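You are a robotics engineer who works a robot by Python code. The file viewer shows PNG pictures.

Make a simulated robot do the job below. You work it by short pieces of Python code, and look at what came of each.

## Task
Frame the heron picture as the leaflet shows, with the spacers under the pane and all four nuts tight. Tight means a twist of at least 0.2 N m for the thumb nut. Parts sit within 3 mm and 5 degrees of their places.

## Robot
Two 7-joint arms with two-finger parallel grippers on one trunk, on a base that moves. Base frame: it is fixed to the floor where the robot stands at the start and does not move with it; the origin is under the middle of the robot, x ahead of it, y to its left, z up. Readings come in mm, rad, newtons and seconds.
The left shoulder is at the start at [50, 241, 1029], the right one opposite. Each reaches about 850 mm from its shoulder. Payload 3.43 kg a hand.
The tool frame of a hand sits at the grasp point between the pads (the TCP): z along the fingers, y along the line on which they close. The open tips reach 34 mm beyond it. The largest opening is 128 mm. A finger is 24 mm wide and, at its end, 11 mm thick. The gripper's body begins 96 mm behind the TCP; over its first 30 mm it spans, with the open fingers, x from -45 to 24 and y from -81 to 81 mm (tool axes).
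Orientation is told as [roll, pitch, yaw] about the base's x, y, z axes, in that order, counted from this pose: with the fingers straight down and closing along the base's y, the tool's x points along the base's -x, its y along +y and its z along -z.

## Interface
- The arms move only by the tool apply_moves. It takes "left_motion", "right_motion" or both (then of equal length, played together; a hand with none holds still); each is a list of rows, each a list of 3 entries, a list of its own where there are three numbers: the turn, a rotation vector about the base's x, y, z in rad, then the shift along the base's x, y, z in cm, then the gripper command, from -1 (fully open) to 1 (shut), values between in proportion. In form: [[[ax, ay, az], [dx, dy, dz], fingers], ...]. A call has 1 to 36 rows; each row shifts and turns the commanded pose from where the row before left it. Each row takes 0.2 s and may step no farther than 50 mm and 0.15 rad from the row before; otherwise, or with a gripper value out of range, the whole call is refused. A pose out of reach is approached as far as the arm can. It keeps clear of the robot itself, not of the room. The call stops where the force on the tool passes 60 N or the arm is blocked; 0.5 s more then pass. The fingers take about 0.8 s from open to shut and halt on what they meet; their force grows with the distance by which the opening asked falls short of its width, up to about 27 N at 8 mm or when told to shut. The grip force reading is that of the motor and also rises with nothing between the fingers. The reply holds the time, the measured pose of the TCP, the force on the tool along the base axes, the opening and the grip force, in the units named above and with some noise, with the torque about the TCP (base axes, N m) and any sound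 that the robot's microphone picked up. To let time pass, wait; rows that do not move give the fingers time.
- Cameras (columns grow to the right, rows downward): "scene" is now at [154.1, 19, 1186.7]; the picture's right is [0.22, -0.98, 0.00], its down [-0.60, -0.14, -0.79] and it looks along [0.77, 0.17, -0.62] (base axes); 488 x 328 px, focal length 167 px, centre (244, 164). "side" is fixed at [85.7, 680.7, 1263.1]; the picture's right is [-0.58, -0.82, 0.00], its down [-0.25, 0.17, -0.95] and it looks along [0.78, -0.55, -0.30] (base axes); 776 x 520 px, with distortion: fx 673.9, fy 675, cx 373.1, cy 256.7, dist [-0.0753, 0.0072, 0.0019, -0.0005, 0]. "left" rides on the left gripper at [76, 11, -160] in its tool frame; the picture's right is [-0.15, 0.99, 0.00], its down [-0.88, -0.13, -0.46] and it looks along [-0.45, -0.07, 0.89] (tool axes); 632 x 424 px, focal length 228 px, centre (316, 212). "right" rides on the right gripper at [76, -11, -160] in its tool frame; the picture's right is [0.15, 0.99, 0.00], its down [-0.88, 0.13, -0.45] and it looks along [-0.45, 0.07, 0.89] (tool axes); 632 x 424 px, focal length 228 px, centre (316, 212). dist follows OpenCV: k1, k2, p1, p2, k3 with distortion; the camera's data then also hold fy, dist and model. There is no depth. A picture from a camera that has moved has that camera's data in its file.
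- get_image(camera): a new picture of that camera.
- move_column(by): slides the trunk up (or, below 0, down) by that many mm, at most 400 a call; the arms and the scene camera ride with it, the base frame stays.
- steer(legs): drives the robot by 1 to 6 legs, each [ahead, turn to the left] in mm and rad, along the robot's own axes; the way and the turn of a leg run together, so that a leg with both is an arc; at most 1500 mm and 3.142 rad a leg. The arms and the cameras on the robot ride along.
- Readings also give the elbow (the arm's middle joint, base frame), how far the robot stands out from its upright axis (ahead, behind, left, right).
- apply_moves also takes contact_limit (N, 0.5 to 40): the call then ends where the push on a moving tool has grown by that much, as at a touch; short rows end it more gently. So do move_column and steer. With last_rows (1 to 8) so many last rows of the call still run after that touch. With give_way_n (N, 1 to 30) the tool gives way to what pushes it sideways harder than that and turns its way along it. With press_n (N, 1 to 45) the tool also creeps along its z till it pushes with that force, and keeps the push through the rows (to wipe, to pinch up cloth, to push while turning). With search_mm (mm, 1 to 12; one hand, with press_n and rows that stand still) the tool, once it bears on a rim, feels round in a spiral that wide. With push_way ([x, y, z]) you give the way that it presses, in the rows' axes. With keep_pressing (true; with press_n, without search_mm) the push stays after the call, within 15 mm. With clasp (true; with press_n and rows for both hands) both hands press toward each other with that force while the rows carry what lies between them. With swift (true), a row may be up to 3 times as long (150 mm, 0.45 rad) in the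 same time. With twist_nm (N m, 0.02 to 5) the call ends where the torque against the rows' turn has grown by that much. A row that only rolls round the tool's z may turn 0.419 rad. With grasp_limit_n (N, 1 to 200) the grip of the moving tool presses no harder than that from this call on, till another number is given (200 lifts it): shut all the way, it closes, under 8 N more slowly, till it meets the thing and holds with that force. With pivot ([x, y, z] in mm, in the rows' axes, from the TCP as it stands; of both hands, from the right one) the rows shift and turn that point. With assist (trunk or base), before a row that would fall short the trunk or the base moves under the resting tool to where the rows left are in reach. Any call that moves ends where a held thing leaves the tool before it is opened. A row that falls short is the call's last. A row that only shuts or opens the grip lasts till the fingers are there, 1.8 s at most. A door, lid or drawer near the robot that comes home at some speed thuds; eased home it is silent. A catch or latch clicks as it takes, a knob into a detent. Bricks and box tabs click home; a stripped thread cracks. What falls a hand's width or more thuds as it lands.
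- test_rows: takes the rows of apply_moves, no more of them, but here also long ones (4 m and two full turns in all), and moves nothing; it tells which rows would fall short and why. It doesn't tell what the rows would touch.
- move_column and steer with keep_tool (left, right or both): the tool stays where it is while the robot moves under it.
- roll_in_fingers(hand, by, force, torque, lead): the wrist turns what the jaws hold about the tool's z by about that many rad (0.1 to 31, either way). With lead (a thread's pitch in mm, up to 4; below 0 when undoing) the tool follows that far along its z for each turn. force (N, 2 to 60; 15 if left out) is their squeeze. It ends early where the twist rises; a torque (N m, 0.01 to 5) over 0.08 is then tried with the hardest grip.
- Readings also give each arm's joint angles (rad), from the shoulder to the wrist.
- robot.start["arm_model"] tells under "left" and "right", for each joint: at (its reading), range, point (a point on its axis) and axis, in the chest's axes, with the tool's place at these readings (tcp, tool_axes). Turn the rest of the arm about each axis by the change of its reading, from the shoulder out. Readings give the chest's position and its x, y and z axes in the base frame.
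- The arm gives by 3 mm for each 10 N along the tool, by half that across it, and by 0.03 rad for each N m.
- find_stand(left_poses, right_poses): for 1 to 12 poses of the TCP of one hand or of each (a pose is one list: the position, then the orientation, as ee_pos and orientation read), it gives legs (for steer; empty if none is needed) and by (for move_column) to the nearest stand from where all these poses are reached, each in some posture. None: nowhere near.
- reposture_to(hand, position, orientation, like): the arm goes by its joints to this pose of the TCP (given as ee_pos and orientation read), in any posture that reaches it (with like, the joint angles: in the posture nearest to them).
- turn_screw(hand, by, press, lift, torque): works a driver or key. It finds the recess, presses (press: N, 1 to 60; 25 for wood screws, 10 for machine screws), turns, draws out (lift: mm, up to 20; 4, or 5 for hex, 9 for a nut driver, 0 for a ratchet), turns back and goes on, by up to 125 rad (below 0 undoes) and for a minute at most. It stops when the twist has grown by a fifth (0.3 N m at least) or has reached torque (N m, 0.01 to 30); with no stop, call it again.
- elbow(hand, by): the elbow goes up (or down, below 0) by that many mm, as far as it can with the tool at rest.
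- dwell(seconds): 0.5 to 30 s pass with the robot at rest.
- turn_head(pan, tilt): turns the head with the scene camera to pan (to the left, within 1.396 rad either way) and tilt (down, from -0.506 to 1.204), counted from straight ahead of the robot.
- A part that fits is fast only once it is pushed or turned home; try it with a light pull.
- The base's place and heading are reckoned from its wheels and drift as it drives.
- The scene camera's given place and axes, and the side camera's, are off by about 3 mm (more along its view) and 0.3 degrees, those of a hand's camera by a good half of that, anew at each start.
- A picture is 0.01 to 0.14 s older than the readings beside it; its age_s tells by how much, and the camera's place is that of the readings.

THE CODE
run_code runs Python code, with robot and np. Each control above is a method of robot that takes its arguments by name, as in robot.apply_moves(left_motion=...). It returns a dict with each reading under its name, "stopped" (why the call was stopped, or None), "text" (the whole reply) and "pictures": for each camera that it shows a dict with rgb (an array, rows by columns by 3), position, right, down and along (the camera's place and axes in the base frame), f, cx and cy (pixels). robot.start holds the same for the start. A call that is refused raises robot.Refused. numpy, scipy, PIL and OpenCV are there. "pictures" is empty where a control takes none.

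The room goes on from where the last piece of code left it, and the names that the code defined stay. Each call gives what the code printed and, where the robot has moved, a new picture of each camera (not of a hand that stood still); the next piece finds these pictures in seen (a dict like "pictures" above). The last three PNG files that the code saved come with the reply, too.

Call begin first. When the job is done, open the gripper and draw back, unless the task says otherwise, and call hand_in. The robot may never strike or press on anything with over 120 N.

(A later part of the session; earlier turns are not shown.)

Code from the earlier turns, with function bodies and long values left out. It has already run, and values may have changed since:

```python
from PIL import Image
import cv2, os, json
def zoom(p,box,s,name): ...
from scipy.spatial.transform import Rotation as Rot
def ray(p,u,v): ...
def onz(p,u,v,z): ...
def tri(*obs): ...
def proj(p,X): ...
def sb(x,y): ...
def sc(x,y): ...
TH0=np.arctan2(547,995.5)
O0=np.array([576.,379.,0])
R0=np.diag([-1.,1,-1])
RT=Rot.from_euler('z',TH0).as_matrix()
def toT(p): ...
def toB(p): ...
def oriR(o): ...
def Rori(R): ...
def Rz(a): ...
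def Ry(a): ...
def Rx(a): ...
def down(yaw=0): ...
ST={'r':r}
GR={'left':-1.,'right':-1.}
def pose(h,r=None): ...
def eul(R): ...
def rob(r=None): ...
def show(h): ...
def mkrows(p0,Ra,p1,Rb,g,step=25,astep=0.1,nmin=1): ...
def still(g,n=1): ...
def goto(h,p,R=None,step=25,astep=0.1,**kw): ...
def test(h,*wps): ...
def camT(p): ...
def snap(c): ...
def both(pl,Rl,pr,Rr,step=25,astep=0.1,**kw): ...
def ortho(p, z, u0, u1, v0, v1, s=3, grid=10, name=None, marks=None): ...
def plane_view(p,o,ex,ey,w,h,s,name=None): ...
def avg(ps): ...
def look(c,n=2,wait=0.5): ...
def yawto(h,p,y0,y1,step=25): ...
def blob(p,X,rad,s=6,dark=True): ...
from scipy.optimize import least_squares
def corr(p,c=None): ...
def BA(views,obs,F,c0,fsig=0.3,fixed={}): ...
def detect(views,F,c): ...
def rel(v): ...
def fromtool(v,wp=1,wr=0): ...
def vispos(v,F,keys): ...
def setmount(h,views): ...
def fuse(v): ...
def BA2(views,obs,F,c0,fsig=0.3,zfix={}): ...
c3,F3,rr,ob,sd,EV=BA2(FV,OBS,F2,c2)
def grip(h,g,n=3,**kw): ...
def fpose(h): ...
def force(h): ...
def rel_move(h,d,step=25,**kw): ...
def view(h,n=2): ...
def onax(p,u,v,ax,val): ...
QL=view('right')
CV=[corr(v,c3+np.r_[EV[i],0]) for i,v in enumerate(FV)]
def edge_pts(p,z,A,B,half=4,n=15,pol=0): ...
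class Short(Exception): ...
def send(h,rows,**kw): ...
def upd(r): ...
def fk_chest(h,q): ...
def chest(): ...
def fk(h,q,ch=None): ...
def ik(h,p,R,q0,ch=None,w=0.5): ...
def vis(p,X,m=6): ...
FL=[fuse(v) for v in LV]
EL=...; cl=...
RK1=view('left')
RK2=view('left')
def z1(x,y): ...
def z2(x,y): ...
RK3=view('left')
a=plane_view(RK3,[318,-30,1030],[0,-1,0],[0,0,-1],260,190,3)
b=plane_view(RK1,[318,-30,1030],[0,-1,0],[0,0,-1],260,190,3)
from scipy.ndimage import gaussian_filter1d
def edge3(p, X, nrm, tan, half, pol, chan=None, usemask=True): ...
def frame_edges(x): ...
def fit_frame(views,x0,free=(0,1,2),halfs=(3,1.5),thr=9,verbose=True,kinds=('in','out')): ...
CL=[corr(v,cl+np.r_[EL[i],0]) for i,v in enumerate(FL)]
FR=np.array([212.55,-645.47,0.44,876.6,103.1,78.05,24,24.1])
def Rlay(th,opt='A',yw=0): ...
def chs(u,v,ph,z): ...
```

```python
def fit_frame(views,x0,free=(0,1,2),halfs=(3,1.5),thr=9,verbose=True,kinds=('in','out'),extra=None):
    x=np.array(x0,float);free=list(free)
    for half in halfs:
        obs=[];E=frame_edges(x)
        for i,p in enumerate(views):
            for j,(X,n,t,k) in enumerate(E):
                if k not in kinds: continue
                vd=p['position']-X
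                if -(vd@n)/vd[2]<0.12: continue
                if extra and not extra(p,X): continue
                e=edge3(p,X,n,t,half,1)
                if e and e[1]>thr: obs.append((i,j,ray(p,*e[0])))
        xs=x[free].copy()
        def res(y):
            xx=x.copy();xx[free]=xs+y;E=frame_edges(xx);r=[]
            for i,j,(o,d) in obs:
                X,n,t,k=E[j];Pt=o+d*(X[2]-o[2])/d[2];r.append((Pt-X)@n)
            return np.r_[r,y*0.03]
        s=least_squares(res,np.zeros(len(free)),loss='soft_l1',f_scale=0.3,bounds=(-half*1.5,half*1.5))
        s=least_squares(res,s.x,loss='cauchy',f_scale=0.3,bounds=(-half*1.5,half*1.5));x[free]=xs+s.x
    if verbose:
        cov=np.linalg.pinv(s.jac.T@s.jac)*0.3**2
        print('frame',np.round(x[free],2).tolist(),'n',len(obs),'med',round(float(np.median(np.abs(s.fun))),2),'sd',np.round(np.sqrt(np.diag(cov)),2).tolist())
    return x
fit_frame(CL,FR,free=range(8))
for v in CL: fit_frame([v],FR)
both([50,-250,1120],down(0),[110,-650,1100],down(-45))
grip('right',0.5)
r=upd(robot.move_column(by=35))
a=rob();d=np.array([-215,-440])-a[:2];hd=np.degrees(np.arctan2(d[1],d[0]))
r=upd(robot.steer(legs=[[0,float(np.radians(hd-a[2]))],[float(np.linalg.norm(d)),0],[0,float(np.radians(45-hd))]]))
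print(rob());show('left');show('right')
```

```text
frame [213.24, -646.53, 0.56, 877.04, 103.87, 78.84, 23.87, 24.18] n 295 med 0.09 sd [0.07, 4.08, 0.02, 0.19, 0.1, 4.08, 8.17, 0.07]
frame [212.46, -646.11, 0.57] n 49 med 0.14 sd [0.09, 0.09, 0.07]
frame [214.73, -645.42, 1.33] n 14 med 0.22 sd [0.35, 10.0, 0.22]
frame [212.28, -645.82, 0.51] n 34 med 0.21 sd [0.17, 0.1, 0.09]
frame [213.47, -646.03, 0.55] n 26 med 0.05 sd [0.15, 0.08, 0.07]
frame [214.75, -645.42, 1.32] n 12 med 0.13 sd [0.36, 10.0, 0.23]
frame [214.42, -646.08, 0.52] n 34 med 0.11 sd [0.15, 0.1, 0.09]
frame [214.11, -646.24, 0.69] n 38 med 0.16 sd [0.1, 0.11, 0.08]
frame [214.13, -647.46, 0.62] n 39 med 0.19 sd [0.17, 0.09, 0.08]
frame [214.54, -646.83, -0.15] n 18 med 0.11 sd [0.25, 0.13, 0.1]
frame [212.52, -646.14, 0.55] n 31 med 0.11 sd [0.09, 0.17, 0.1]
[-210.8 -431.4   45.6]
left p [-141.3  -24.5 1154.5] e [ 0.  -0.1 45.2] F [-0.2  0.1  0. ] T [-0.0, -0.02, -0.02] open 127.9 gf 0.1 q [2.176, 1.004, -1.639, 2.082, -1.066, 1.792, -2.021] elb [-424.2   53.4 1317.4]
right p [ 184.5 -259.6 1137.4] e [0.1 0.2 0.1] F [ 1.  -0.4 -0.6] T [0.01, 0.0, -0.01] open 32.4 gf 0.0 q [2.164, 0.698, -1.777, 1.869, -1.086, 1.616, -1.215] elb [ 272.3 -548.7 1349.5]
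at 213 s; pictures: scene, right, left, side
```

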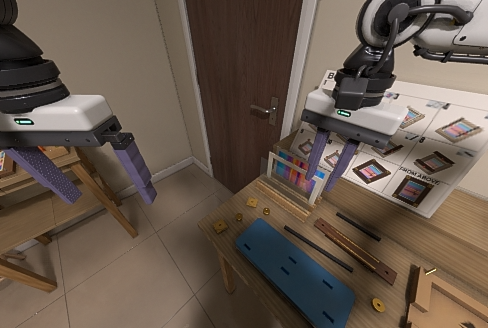

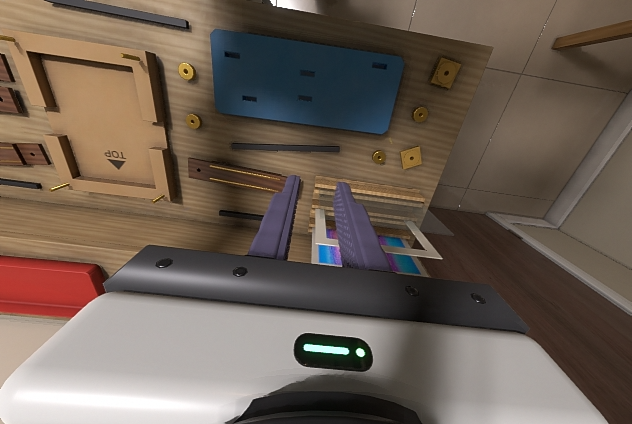

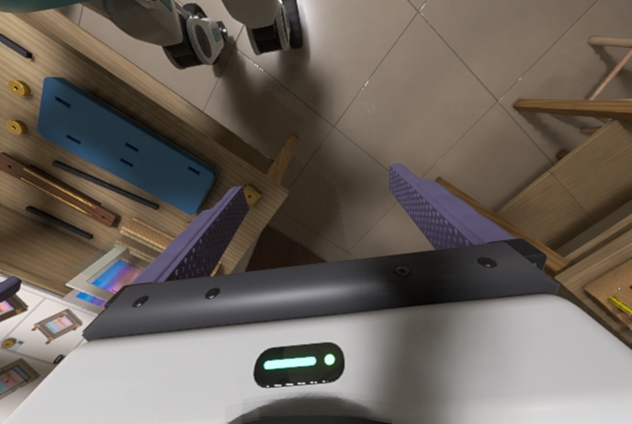

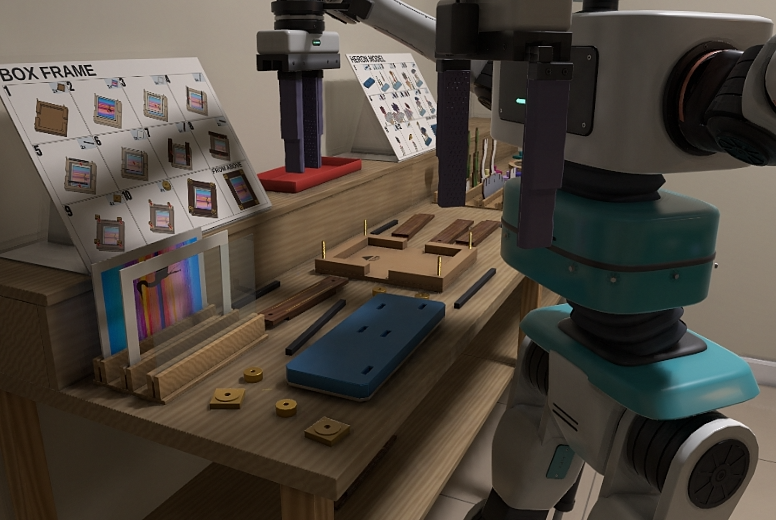

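```python
BODY={'right':np.array([(0,424),(0,380),(85,270),(100,262),(148,243),(496,278),(515,295),(632,400),(632,424)]),
      'left':np.array([(0,424),(80,335),(110,292),(130,281),(520,238),(545,245),(560,285),(632,340),(632,424)])}
def mkmask(q,w):
    m=np.zeros((424,632),np.uint8);cv2.fillPoly(m,[BODY[q['hand']]],1)
    for s in(1,-1):
        for (z0,z1,t0,t1) in((35.5,-3,11,15),(-3,-96,19,22)):
            B=np.array([(x,s*(w/2+y),z) for x in(-13,13) for z,t in((z0,t0),(z1,t1)) for y in(-.5,t)])
            uv=proj(q,q['tp']+B@q['tR'].T)
            cv2.fillConvexPoly(m,cv2.convexHull(uv.round().astype(np.int32)),1)
    return m
def view(h,n=2,wait=0.5):
    q=corr(fuse(look(h,n,wait)));q['mask']=mkmask(q,ST['r'][h+'_opening']);return q
def blobs(views,X,rad):
    ob=[]
    for p in views:
        if vis(p,X,10):
            Xn,a,im=blob(p,np.array(X,float),rad);ob.append((p,*proj(p,Xn)[0],a))
    return ob
for v in CV+[QL]: v['hand']='right'
LM={'tri':(F3['tri'],26),'N1':(np.array([180.65,-491.65,859]),8),'N2':(np.array([103.2,-495.4,859]),8),'SB1':(np.array([269.7,-487.3,862.7]),8)}
for nm,X in {'B1':(68,-411,872),'B2':(127,-384,872),'B3':(76,-290,872),'B4':(112,-290,872)}.items():
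    X=np.array(X,float)
    for it in range(2):
        ob=blobs(CV+[QL]+CL,X,22);am=np.median([o[3] for o in ob]);ob=[o for o in ob if abs(o[3]/am-1)<.2]
        X,e=tri(*[o[:3] for o in ob])
    print(nm,X,e,am);LM[nm]=(X,22)
def setframe(du,dv,dy):
    # things believed at X are seen at Rz(dy)X+(du,dv)
    global O0,TH0,RT
    O0=O0+RT@np.array([du,dv,0]);TH0=TH0+np.radians(dy);RT=Rot.from_euler('z',TH0).as_matrix()
def reloc(q,keys=None,apply=True,x0=(0,0,0),name='a.png'):
    x=np.array(x0,float)
    for it in range(2):
        A=[];B=[];ks=[];til=[]
        for k,(X,rad) in LM.items():
            if keys and k not in keys: continue
            Y=Rz(x[2])@X+[x[0],x[1],0]
            if vis(q,Y,12):
                Xn,a,im=blob(q,Y,rad*(1.3 if it==0 else 1));A.append(X);B.append(Xn);ks.append(k);til.append(cv2.resize(im,(130,130)))
        A=np.array(A);B=np.array(B);c=A.mean(0)
        f=lambda y:((A-c)@Rz(y[2]).T+c+[y[0],y[1],0]-B)[:,:2].ravel()
        s=least_squares(f,np.zeros(3),loss='soft_l1',f_scale=0.5);y=s.x
        t=c+[y[0],y[1],0]-Rz(y[2])@c;x=np.array([t[0],t[1],y[2]])
    print('reloc shift',np.round(y,2).tolist(),dict(zip(ks,np.round(np.linalg.norm(s.fun.reshape(-1,2),axis=1),1).tolist())))
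    if name: Image.fromarray(np.hstack(til)).save(name)
    if apply: setframe(*x)
    return x
goto('right',[200,-440,1030],down(0))
q=view('right');x=reloc(q,apply=False)
```

```text
B1 [  70.7 -414.1  872.4] [0.59, 0.57, 0.93, 0.5, 0.55, 0.84, 0.89, 0.6, 0.76] 141.83333333333334
B2 [ 128.3 -386.3  871.9] [0.6, 0.7, 0.71, 0.47, 0.88, 0.24, 0.67, 0.53, 0.42, 0.29, 0.27, 0.31, 0.37] 135.44444444444443
B3 [  78.7 -294.9  872.4] [0.75, 0.84, 1.12, 1.12, 1.08] 142.11111111111111
B4 [ 114.5 -293.8  872.2] [1.06, 0.91, 1.42, 0.39, 0.71, 0.47, 0.73, 0.64] 138.90277777777777
reloc shift [0.33, 4.12, 0.37] {'tri': 0.6, 'N1': 0.8, 'N2': 0.4, 'B1': 0.3, 'B2': 0.8, 'B3': 1.0, 'B4': 0.9}
at 215 s; pictures: scene, right, side, a.png
```

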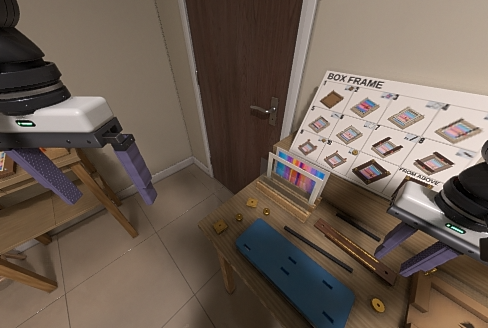

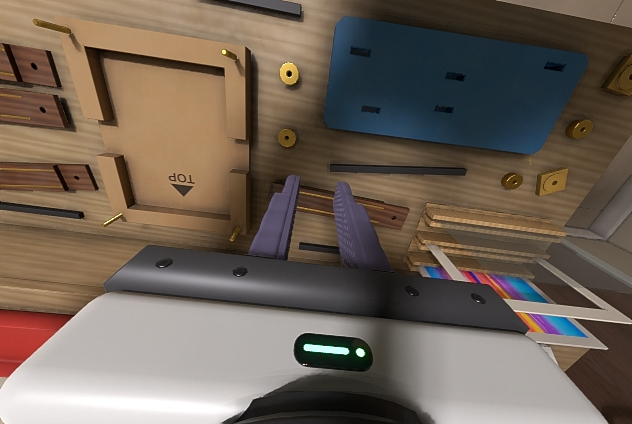

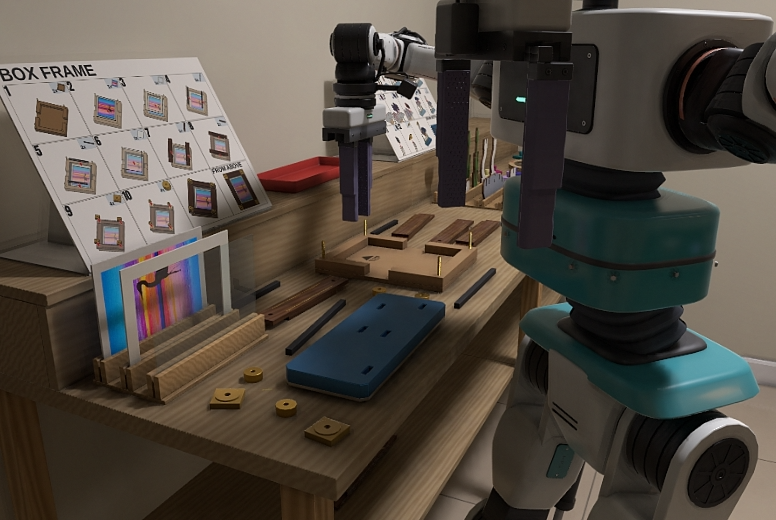

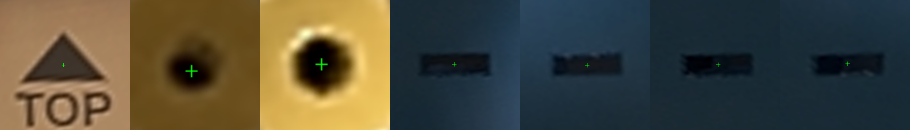

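```python
setframe(*x)
goto('right',[200,-400,1100],down(0))
goto('right',[250,-150,1075],Ry(-15)@R0);show('right')
SV=[view('right')]
goto('right',[340,-150,1085],down(0));SV.append(view('right'));show('right')
goto('right',[340,-200,1100],down(-90));SV.append(view('right'));show('right')
goto('right',[358,-149,1075],down(-90));SV.append(view('right'));show('right')
Image.fromarray(np.vstack([np.hstack([v['rgb'] for v in SV[i:i+2]]) for i in (0,2)])).save('a.png')
```

```text
right p [ 248.  -147.6 1073.5] e [ -0.2 -15.2   0.3] F [-0.2  1.  -0.3] T [0.02, -0.0, -0.03] open 32.4 gf 0.1 q [1.995, 0.353, -1.88, 1.499, -1.415, 1.532, -1.278] elb [ 250.7 -439.5 1328.5]
right p [ 339.7 -151.6 1086.2] e [-0.2  0.1  0.1] F [ 0.1  0.4 -0.2] T [0.06, 0.04, 0.03] open 32.4 gf 0.0 q [1.883, 0.38, -1.808, 0.986, -1.264, 1.637, -1.775] elb [ 260.8 -440.6 1294.5]
right p [ 340.8 -200.3 1100.2] e [  0.    0.2 -90.2] F [ 0.2  0.4 -0.2] T [-0.01, -0.03, -0.01] open 32.4 gf 0.1 q [2.014, 0.539, -1.943, 1.229, -1.173, 1.574, -0.159] elb [ 274.5 -493.9 1326.1]
right p [ 357.  -148.9 1073.3] e [  0.1   0.1 -90.1] F [-0.1 -0.3  0.3] T [0.0, 0.02, 0.02] open 32.4 gf 0.1 q [1.899, 0.358, -1.934, 0.927, -1.183, 1.564, -0.267] elb [ 258.9 -435.4 1303.1]
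at 227 s; pictures: scene, right, side, a.png
```

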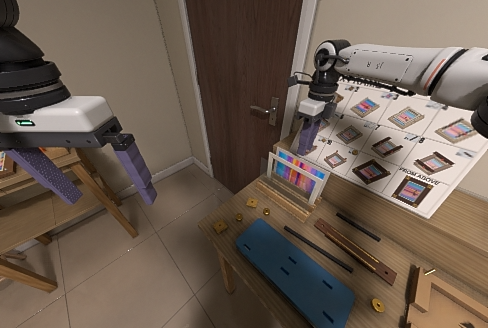

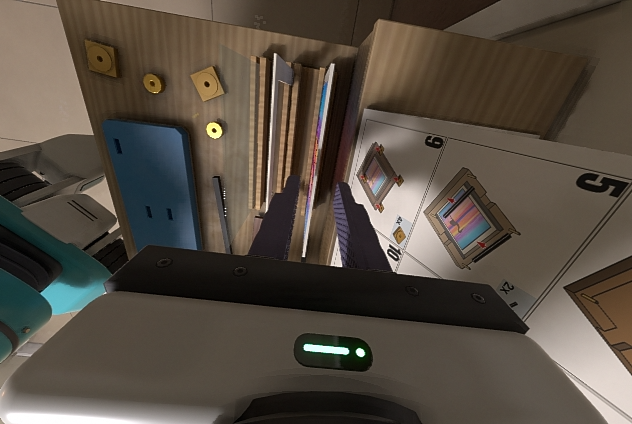

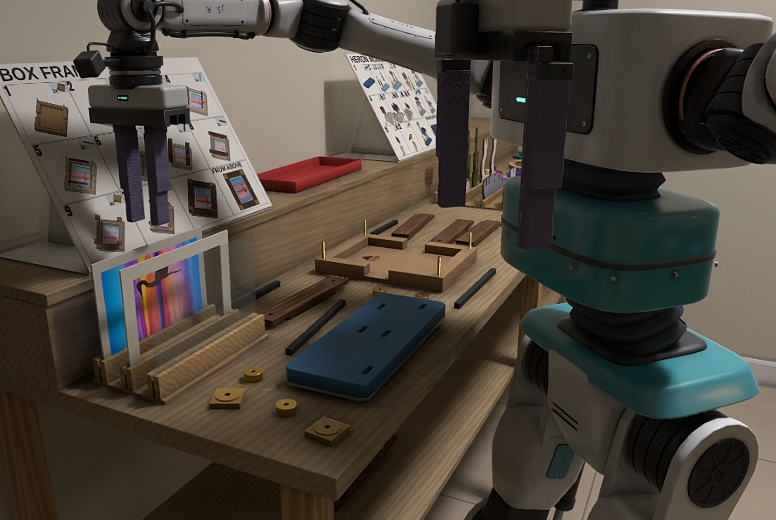

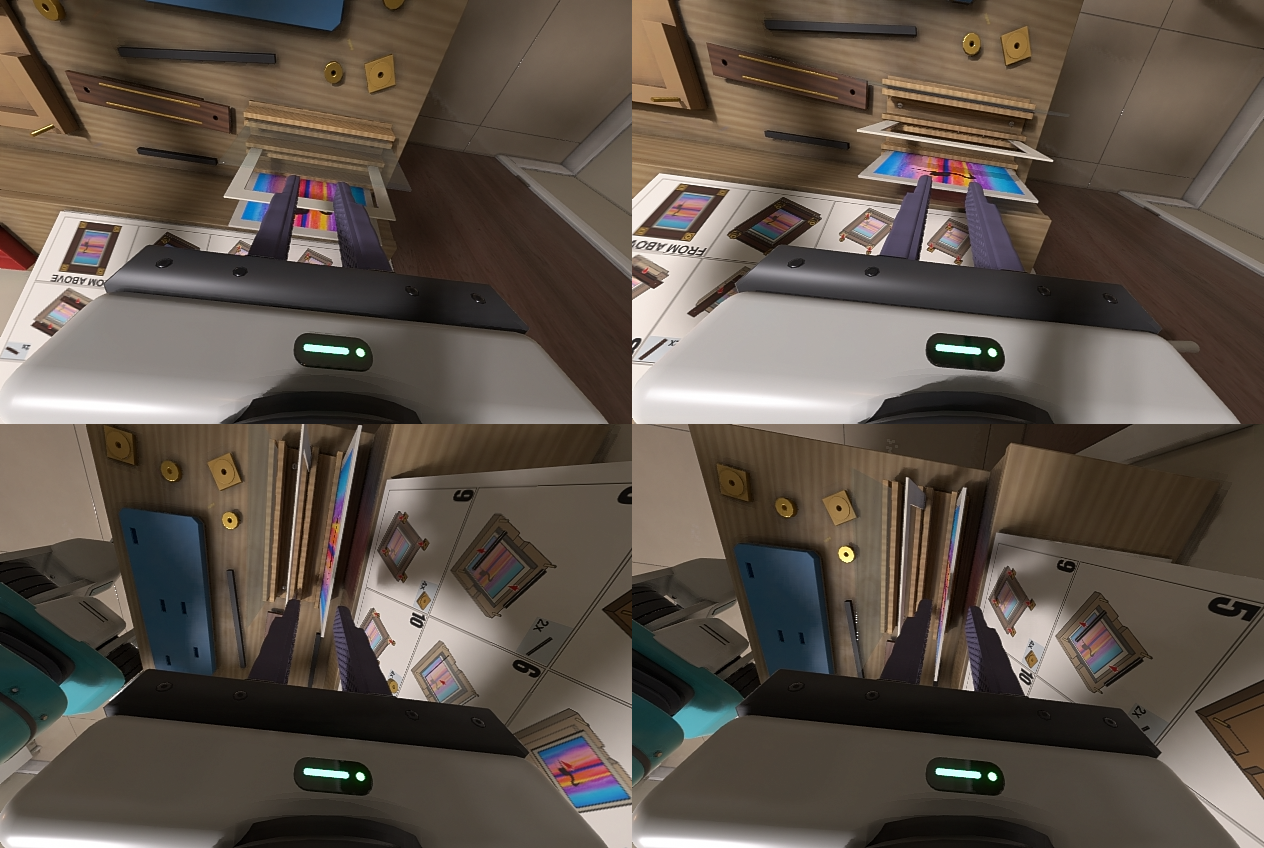

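```python
def crops(items,r=14,s=9,name='a.png',cols=6):
    til=[]
    for p,X,lab in items:
        uv=proj(p,X)[0] if len(X)==3 else np.array(X);x0,y0=int(round(uv[0]))-r,int(round(uv[1]))-r
        im=np.array(Image.fromarray(p['rgb']).crop((x0,y0,x0+2*r,y0+2*r)).resize((2*r*s,2*r*s),Image.BICUBIC)).copy()
        cv2.circle(im,(int((uv[0]-x0)*s),int((uv[1]-y0)*s)),2,(0,255,0),-1)
        cv2.putText(im,f'{lab} {x0},{y0}',(3,12),0,0.42,(255,255,0),1);im[:,-1]=255;im[-1]=255;til.append(im)
    while len(til)%cols: til.append(np.zeros_like(til[0]))
    Image.fromarray(np.vstack([np.hstack(til[i:i+cols]) for i in range(0,len(til),cols)])).save(name)
pr,e=tri((SV[0],228.5,223),(SV[1],858.5-632,176),(SV[2],322,636-424),(SV[3],936-632,682-424));print(pr,e)
pl,e=tri((SV[1],1039-632,203),(SV[2],361,426-424),(SV[3],965-632,488-424));print(pl,e)
mr,e=tri((SV[0],224,197),(SV[1],856.5-632,131));print(mr,e)
ml,e=tri((SV[0],396,220),(SV[1],1054-632,160),(SV[3],909-632,478-424));print(ml,e)
crops([(v,X,n) for X,n in((pr,'pr'),(pl,'pl'),(mr,'mr'),(ml,'ml')) for v in SV],cols=4)
```

```text
[ 355.3 -251.3 1005.2] [0.54, 0.13, 1.09, 1.67]
[ 356.   -46.1 1008.7] [0.69, 0.91, 0.25]
[ 306.6 -249.4 1010.5] [0.42, 0.42]
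[ 307.6  -45.6 1007.8] [0.76, 1.84, 1.26]
at 227 s; pictures: a.png
```

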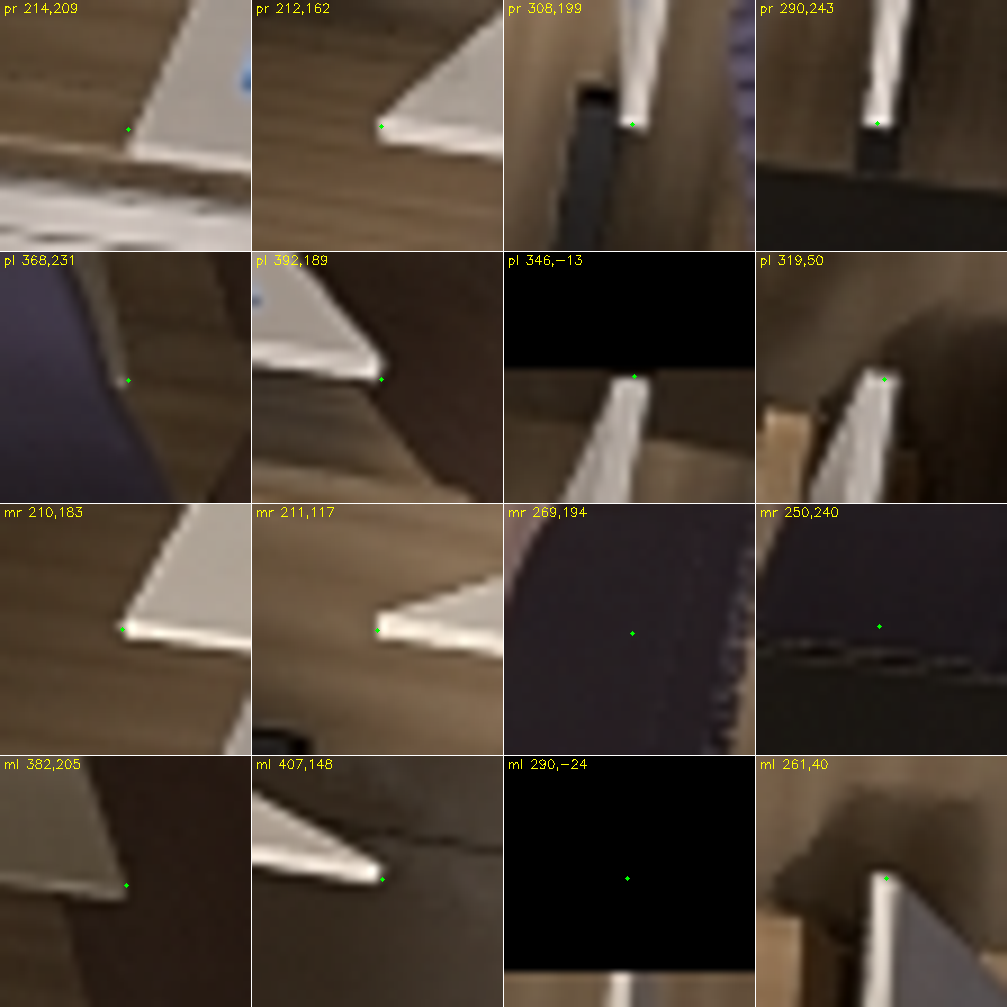

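```python
with np.printoptions(precision=2):
    print(*tri((SV[0],228.4,225.8),(SV[1],226.1,176.4),(SV[2],322.4,213.2),(SV[3],303.4,257.1)))
    print(*tri((SV[1],406.3,201.9),(SV[2],360.3,1.0),(SV[3],333,63.6)))
    print(*tri((SV[0],223.8,196.8),(SV[1],225,130.6)))
    print(*tri((SV[0],396,220.1),(SV[1],421.3,161.1),(SV[3],275.2,53)))
zoom(SV[1],(200,50,460,215),5,'a.png');
```

```text
[ 355.01 -249.85 1008.84] [0.56, 0.73, 0.2, 0.65]
[ 355.9   -45.21 1005.3 ] [0.25, 0.29, 0.16]
[ 306.13 -249.16 1010.72] [0.1, 0.1]
[ 307.34  -45.84 1008.71] [0.47, 0.76, 0.55]
at 227 s; pictures: a.png
```

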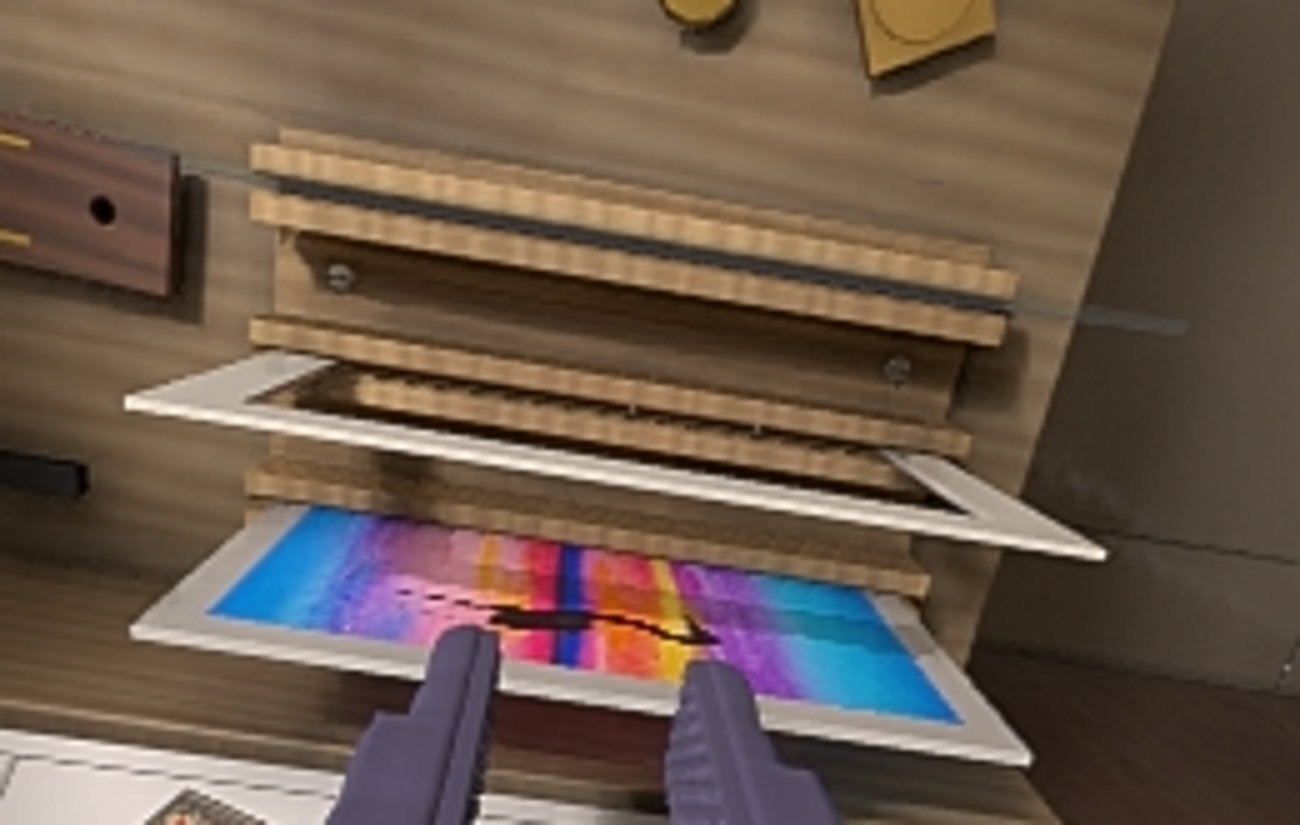

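```python
def precise(h,p,R,tol=0.5,n=2,step=10,**kw):
    # move, then trim with the fused reading
    for i in range(n):
        p0,Ra,_=fpose(h)
        if i>0 and np.linalg.norm(p0-p)<tol and np.linalg.norm(Rot.from_matrix(R@Ra.T).as_rotvec())<0.003: return p0,Ra
        send(h,mkrows(p0,Ra,p,R,GR[h],step,0.06),**kw)
    p0,Ra,_=fpose(h);return p0,Ra
def ft(h,t=0.6):
    upd(robot.dwell(seconds=t));r=ST['r']
    return np.round(force(h),2).tolist(),np.round(RT.T@np.array(r[h+'_wrist_torque']),2).tolist(),r[h+'_opening'],r[h+'_gripper_force']
grip('right',0.65)
print(precise('right',np.array([355.5,-147.7,1050]),down(-90.25))[0])
rel_move('right',[0,0,-24.7],step=6,contact_limit=4)
print(fpose('right')[0],ft('right'))
G0=view('right')
grip('right',1,2)
print(fpose('right')[0],ft('right'))
```

```text
[ 355.9 -147.3 1050.1]
[ 355.6 -146.8 1025.5] ([-0.06, -0.04, -0.03], [-0.01, 0.03, -0.01], 22.7, 0.0)
[ 355.7 -146.7 1025.8] ([0.27, -0.05, 0.05], [-0.01, -0.03, -0.01], 2.1, 27.0)
at 236 s; pictures: scene, right, side
```

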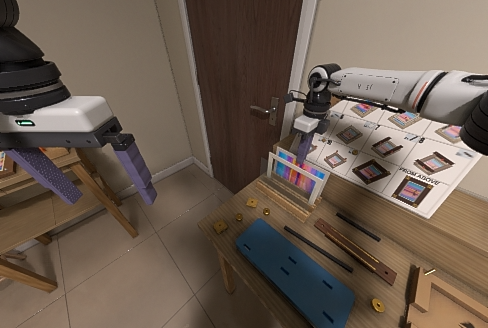

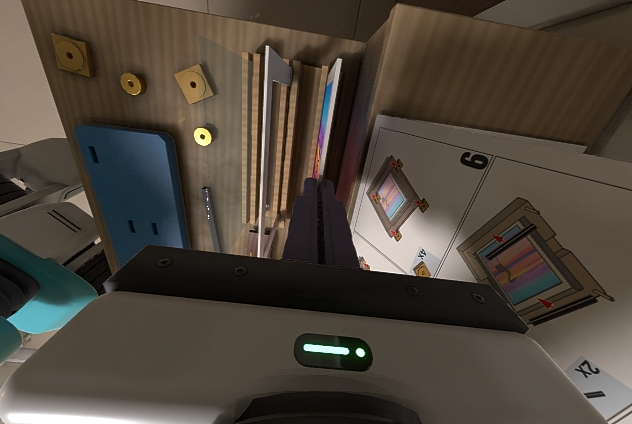

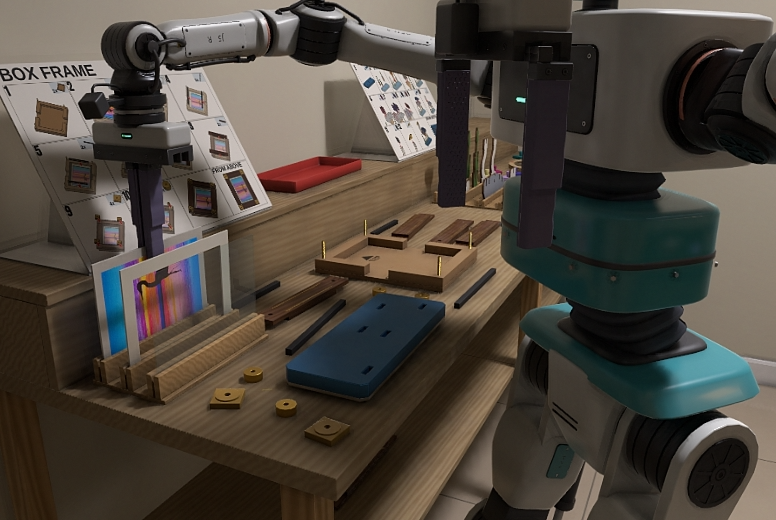

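```python
GP={'pic':fpose('right')[:2]}
rel_move('right',[0,0,60],step=5,contact_limit=5)
print(ft('right'));show('right')
rel_move('right',[0,-245,0],step=15)
rel_move('right',[-130,-20,20],step=15)
print(ft('right'));show('right')
```

```text
([0.27, -0.39, -0.47], [0.01, -0.0, -0.01], 2.1, 27.1)
right p [ 356.  -148.4 1087.3] e [  0.1   0.2 -90.1] F [ 0.4 -0.2 -0.6] T [0.01, -0.0, -0.01] open 2.1 gf 27.1 q [1.934, 0.337, -1.953, 0.897, -1.148, 1.588, -0.281] elb [ 254.5 -431.2 1310.4]
([0.36, 0.43, -0.57], [0.0, 0.01, -0.01], 2.1, 27.4)
right p [ 224.4 -412.8 1105.8] e [ -0.4   0.2 -90.1] F [ 0.7  0.7 -1. ] T [0.0, 0.01, -0.01] open 2.1 gf 27.4 q [2.351, 1.23, -1.95, 2.213, -1.148, 1.709, 0.183] elb [ 260.5 -707.4 1292. ]
at 246 s; pictures: scene, right, side
```

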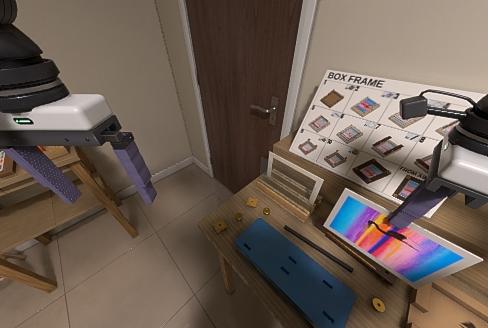

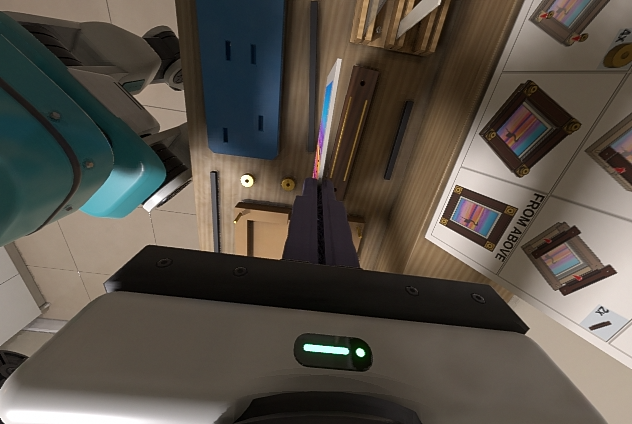

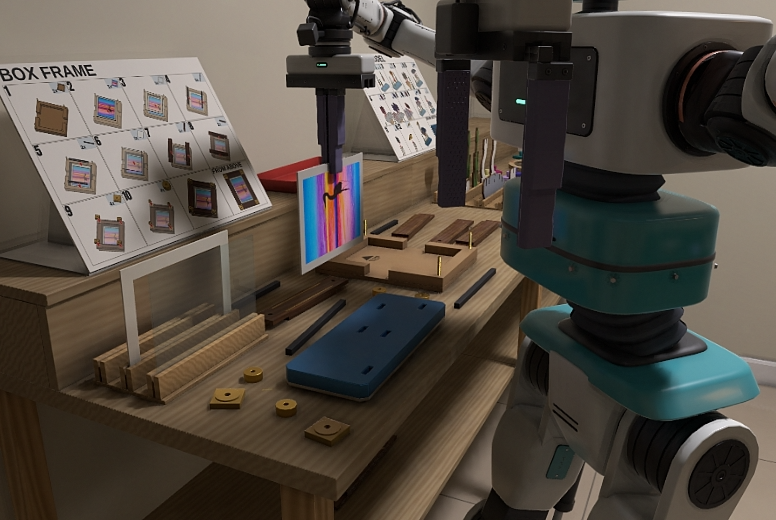

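```python
rel_move('right',[20,0,30],step=15)
r=upd(robot.steer(legs=[[0,float(np.radians(-rob()[2]))]]))
print(rob());show('right');show('left')
print(Rlay(90)-down(-180))
goto('right',[212,-660,1135],down(-180),step=15,astep=0.08)
R=Rlay(45);goto('right',np.array([212,-580,945])-170*R[:,2],R,step=15,astep=0.06);show('right')
print(ft('right'))
```

```text
[-210.2 -434.5   -0.9]
right p [ 122.8 -747.6 1137.3] e [  -0.4    0.1 -136.2] F [ 0.3  0.4 -0.7] T [-0.07, -0.01, -0.01] open 2.1 gf 26.8 q [2.403, 1.21, -1.944, 2.105, -1.112, 1.778, 0.119] elb [ -76.  -962.6 1303.5]
left p [ 134.8 -201.5 1153.9] e [-0.1 -0.1 -0.7] F [-0.9  0.8 -0.8] T [-0.0, 0.01, -0.01] open 127.9 gf 0.0 q [2.173, 1.005, -1.639, 2.082, -1.068, 1.791, -2.023] elb [  -3.9   53.5 1314.1]
[[ 0. -0.  0.]
 [-0.  0.  0.]
 [ 0. -0.  0.]]
right p [ 211.2 -699.7 1064.2] e [ -45.2    0.3 -180. ] F [-0.2  0.5 -0.7] T [-0.08, 0.01, 0.01] open 2.1 gf 26.6 q [1.953, 1.3, -1.967, 1.759, -0.724, 1.237, 0.274] elb [ -73.7 -972.2 1244.5]
([0.02, 0.12, -0.68], [-0.07, 0.0, -0.02], 2.1, 26.8)
at 256 s; pictures: scene, right, left, side
```

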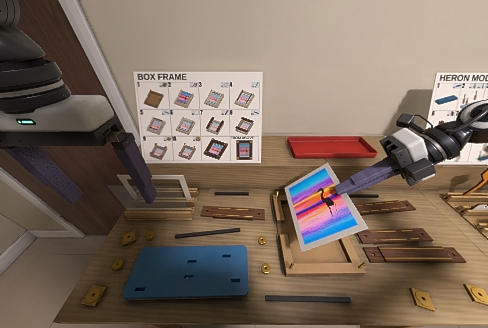

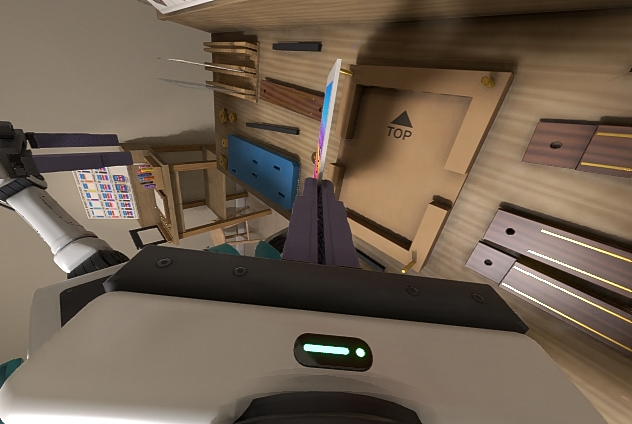

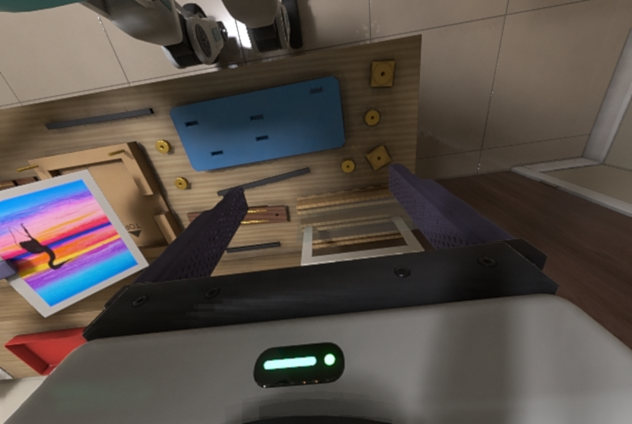

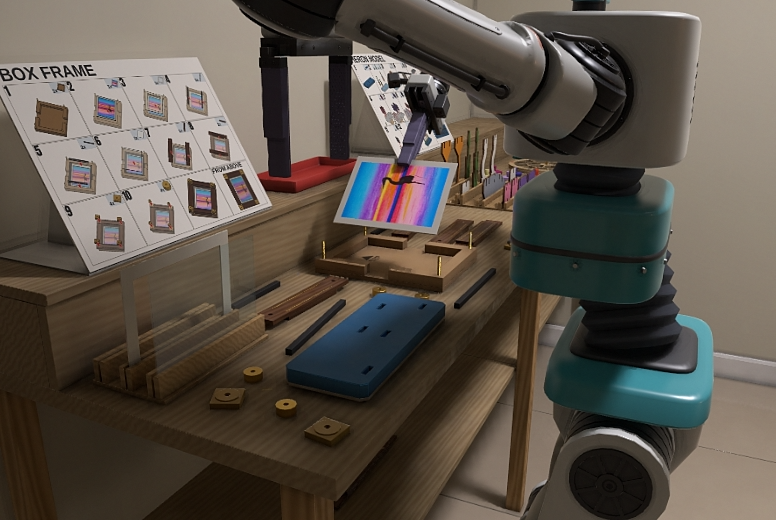

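```python
RW=Rx(-30)@down(90);PW=np.array([223,-480,970.])
goto('left',[190,-400,1100],down(60),step=20)
goto('left',PW+[0,30,40],RW,step=15,astep=0.08)
goto('left',PW,RW,step=15);show('left')
ql=view('left');qr=view('right')
x=reloc(qr,apply=False,name='b.png',keys=['tri','N1']) if False else None
print(rob())
a=ortho(ql,876.6,70,360,-770,-470,2.5,20);b=ortho(qr,876.6,70,360,-770,-470,2.5,20)
Image.fromarray(np.hstack([a,b])).save('a.png')
```

```text
left p [ 221.4 -479.5  972.5] e [ 0.2 30.2 90.1] F [ 0.5  0.1 -0.7] T [-0.02, 0.02, 0.02] open 127.9 gf 0.0 q [1.773, 0.424, -1.923, 1.775, -1.246, 0.771, -0.367] elb [ 127.3  -87.1 1263.8]
[-210.2 -434.5   -0.9]
at 263 s; pictures: scene, left, side, a.png
```

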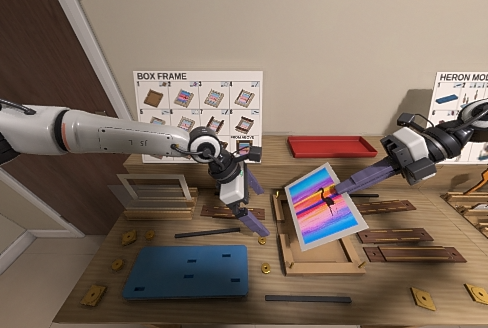

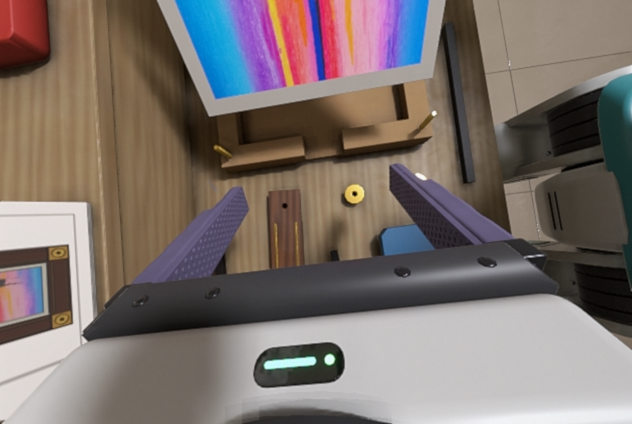

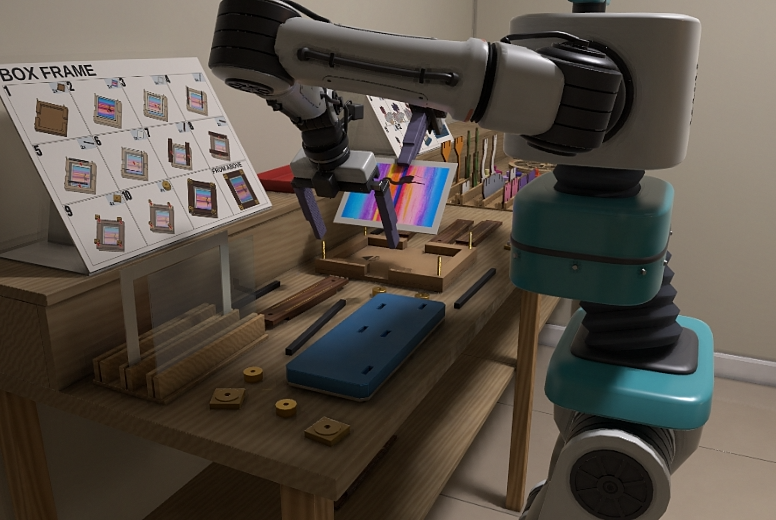

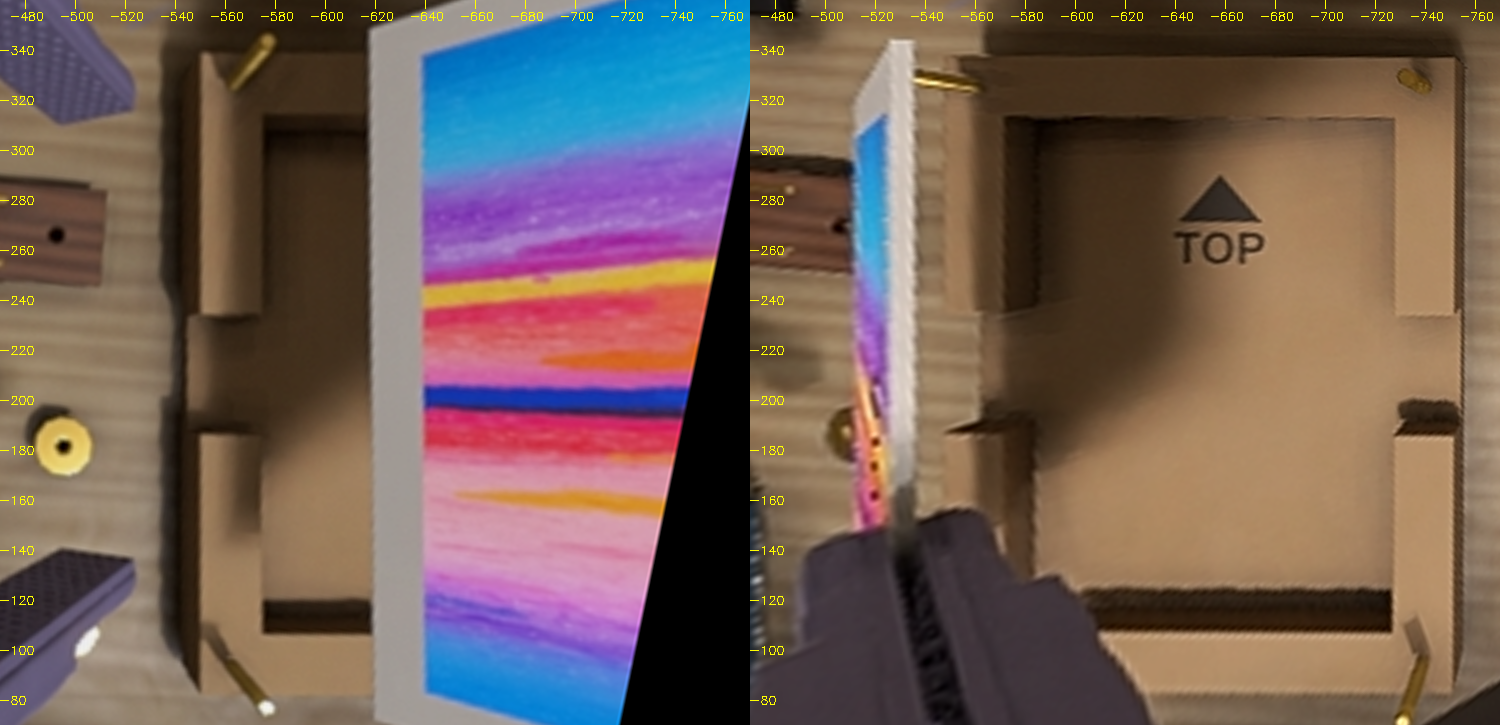

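```python
def reframe(x):
    # make the measured frame pose x coincide with FR
    dy=x[2]-FR[2];t=np.array([x[0],x[1],0])-Rz(dy)@np.array([FR[0],FR[1],0]);setframe(t[0],t[1],dy)
x0=FR.copy();x0[:3]=[210,-650,0.3]
xr=fit_frame([qr],x0,free=(0,1,2,3));xr=fit_frame([qr],x0)
x0[1]=-652.5
xl=fit_frame([ql],x0,extra=lambda p,X:X[1]>-615)
reframe(xr)
def sheet_pose(th,edge,L=170,x=0,yw=None):
    R=Rlay(th,'A',FR[2] if yw is None else yw);return np.array(edge,float)-R@np.array([x,0,L]),R
p,R=sheet_pose(45,[212.5,-595,890])
print(precise('right',p,R,step=8)[0]-p)
ql=view('left');qr=view('right')
xr=fit_frame([qr],FR);xl=fit_frame([ql],FR+[0,-2,0,0,0,0,0,0],extra=lambda p,X:X[1]>-600)
def tool_view(q,tp,tR,y,x0,x1,z0,z1,s=4):
    return plane_view(q,tp+tR@np.array([x1,y,z1]),-tR[:,0],-tR[:,2],x1-x0,z1-z0,s)
a=ortho(ql,876.6,70,360,-700,-520,3,20);b=tool_view(ql,qr['tp'],qr['tR'],-1.5,-145,145,0,200,3).transpose(1,0,2)
Image.fromarray(np.hstack([a,b])).save('a.png')
```

```text
frame [210.32, -649.54, -0.21, 876.81] n 35 med 0.02 sd [0.15, 0.11, 0.05, 0.24]
frame [210.22, -649.46, -0.2] n 35 med 0.07 sd [0.09, 0.07, 0.05]
frame [209.32, -652.27, -0.09] n 17 med 0.02 sd [0.19, 0.08, 0.07]
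[-0.4  1.   0.7]
frame [211.28, -645.18, 0.42] n 28 med 0.02 sd [0.13, 0.07, 0.05]
frame [213.33, -648.08, 0.57] n 18 med 0.02 sd [0.26, 0.09, 0.07]
at 268 s; pictures: scene, right, side, a.png
```

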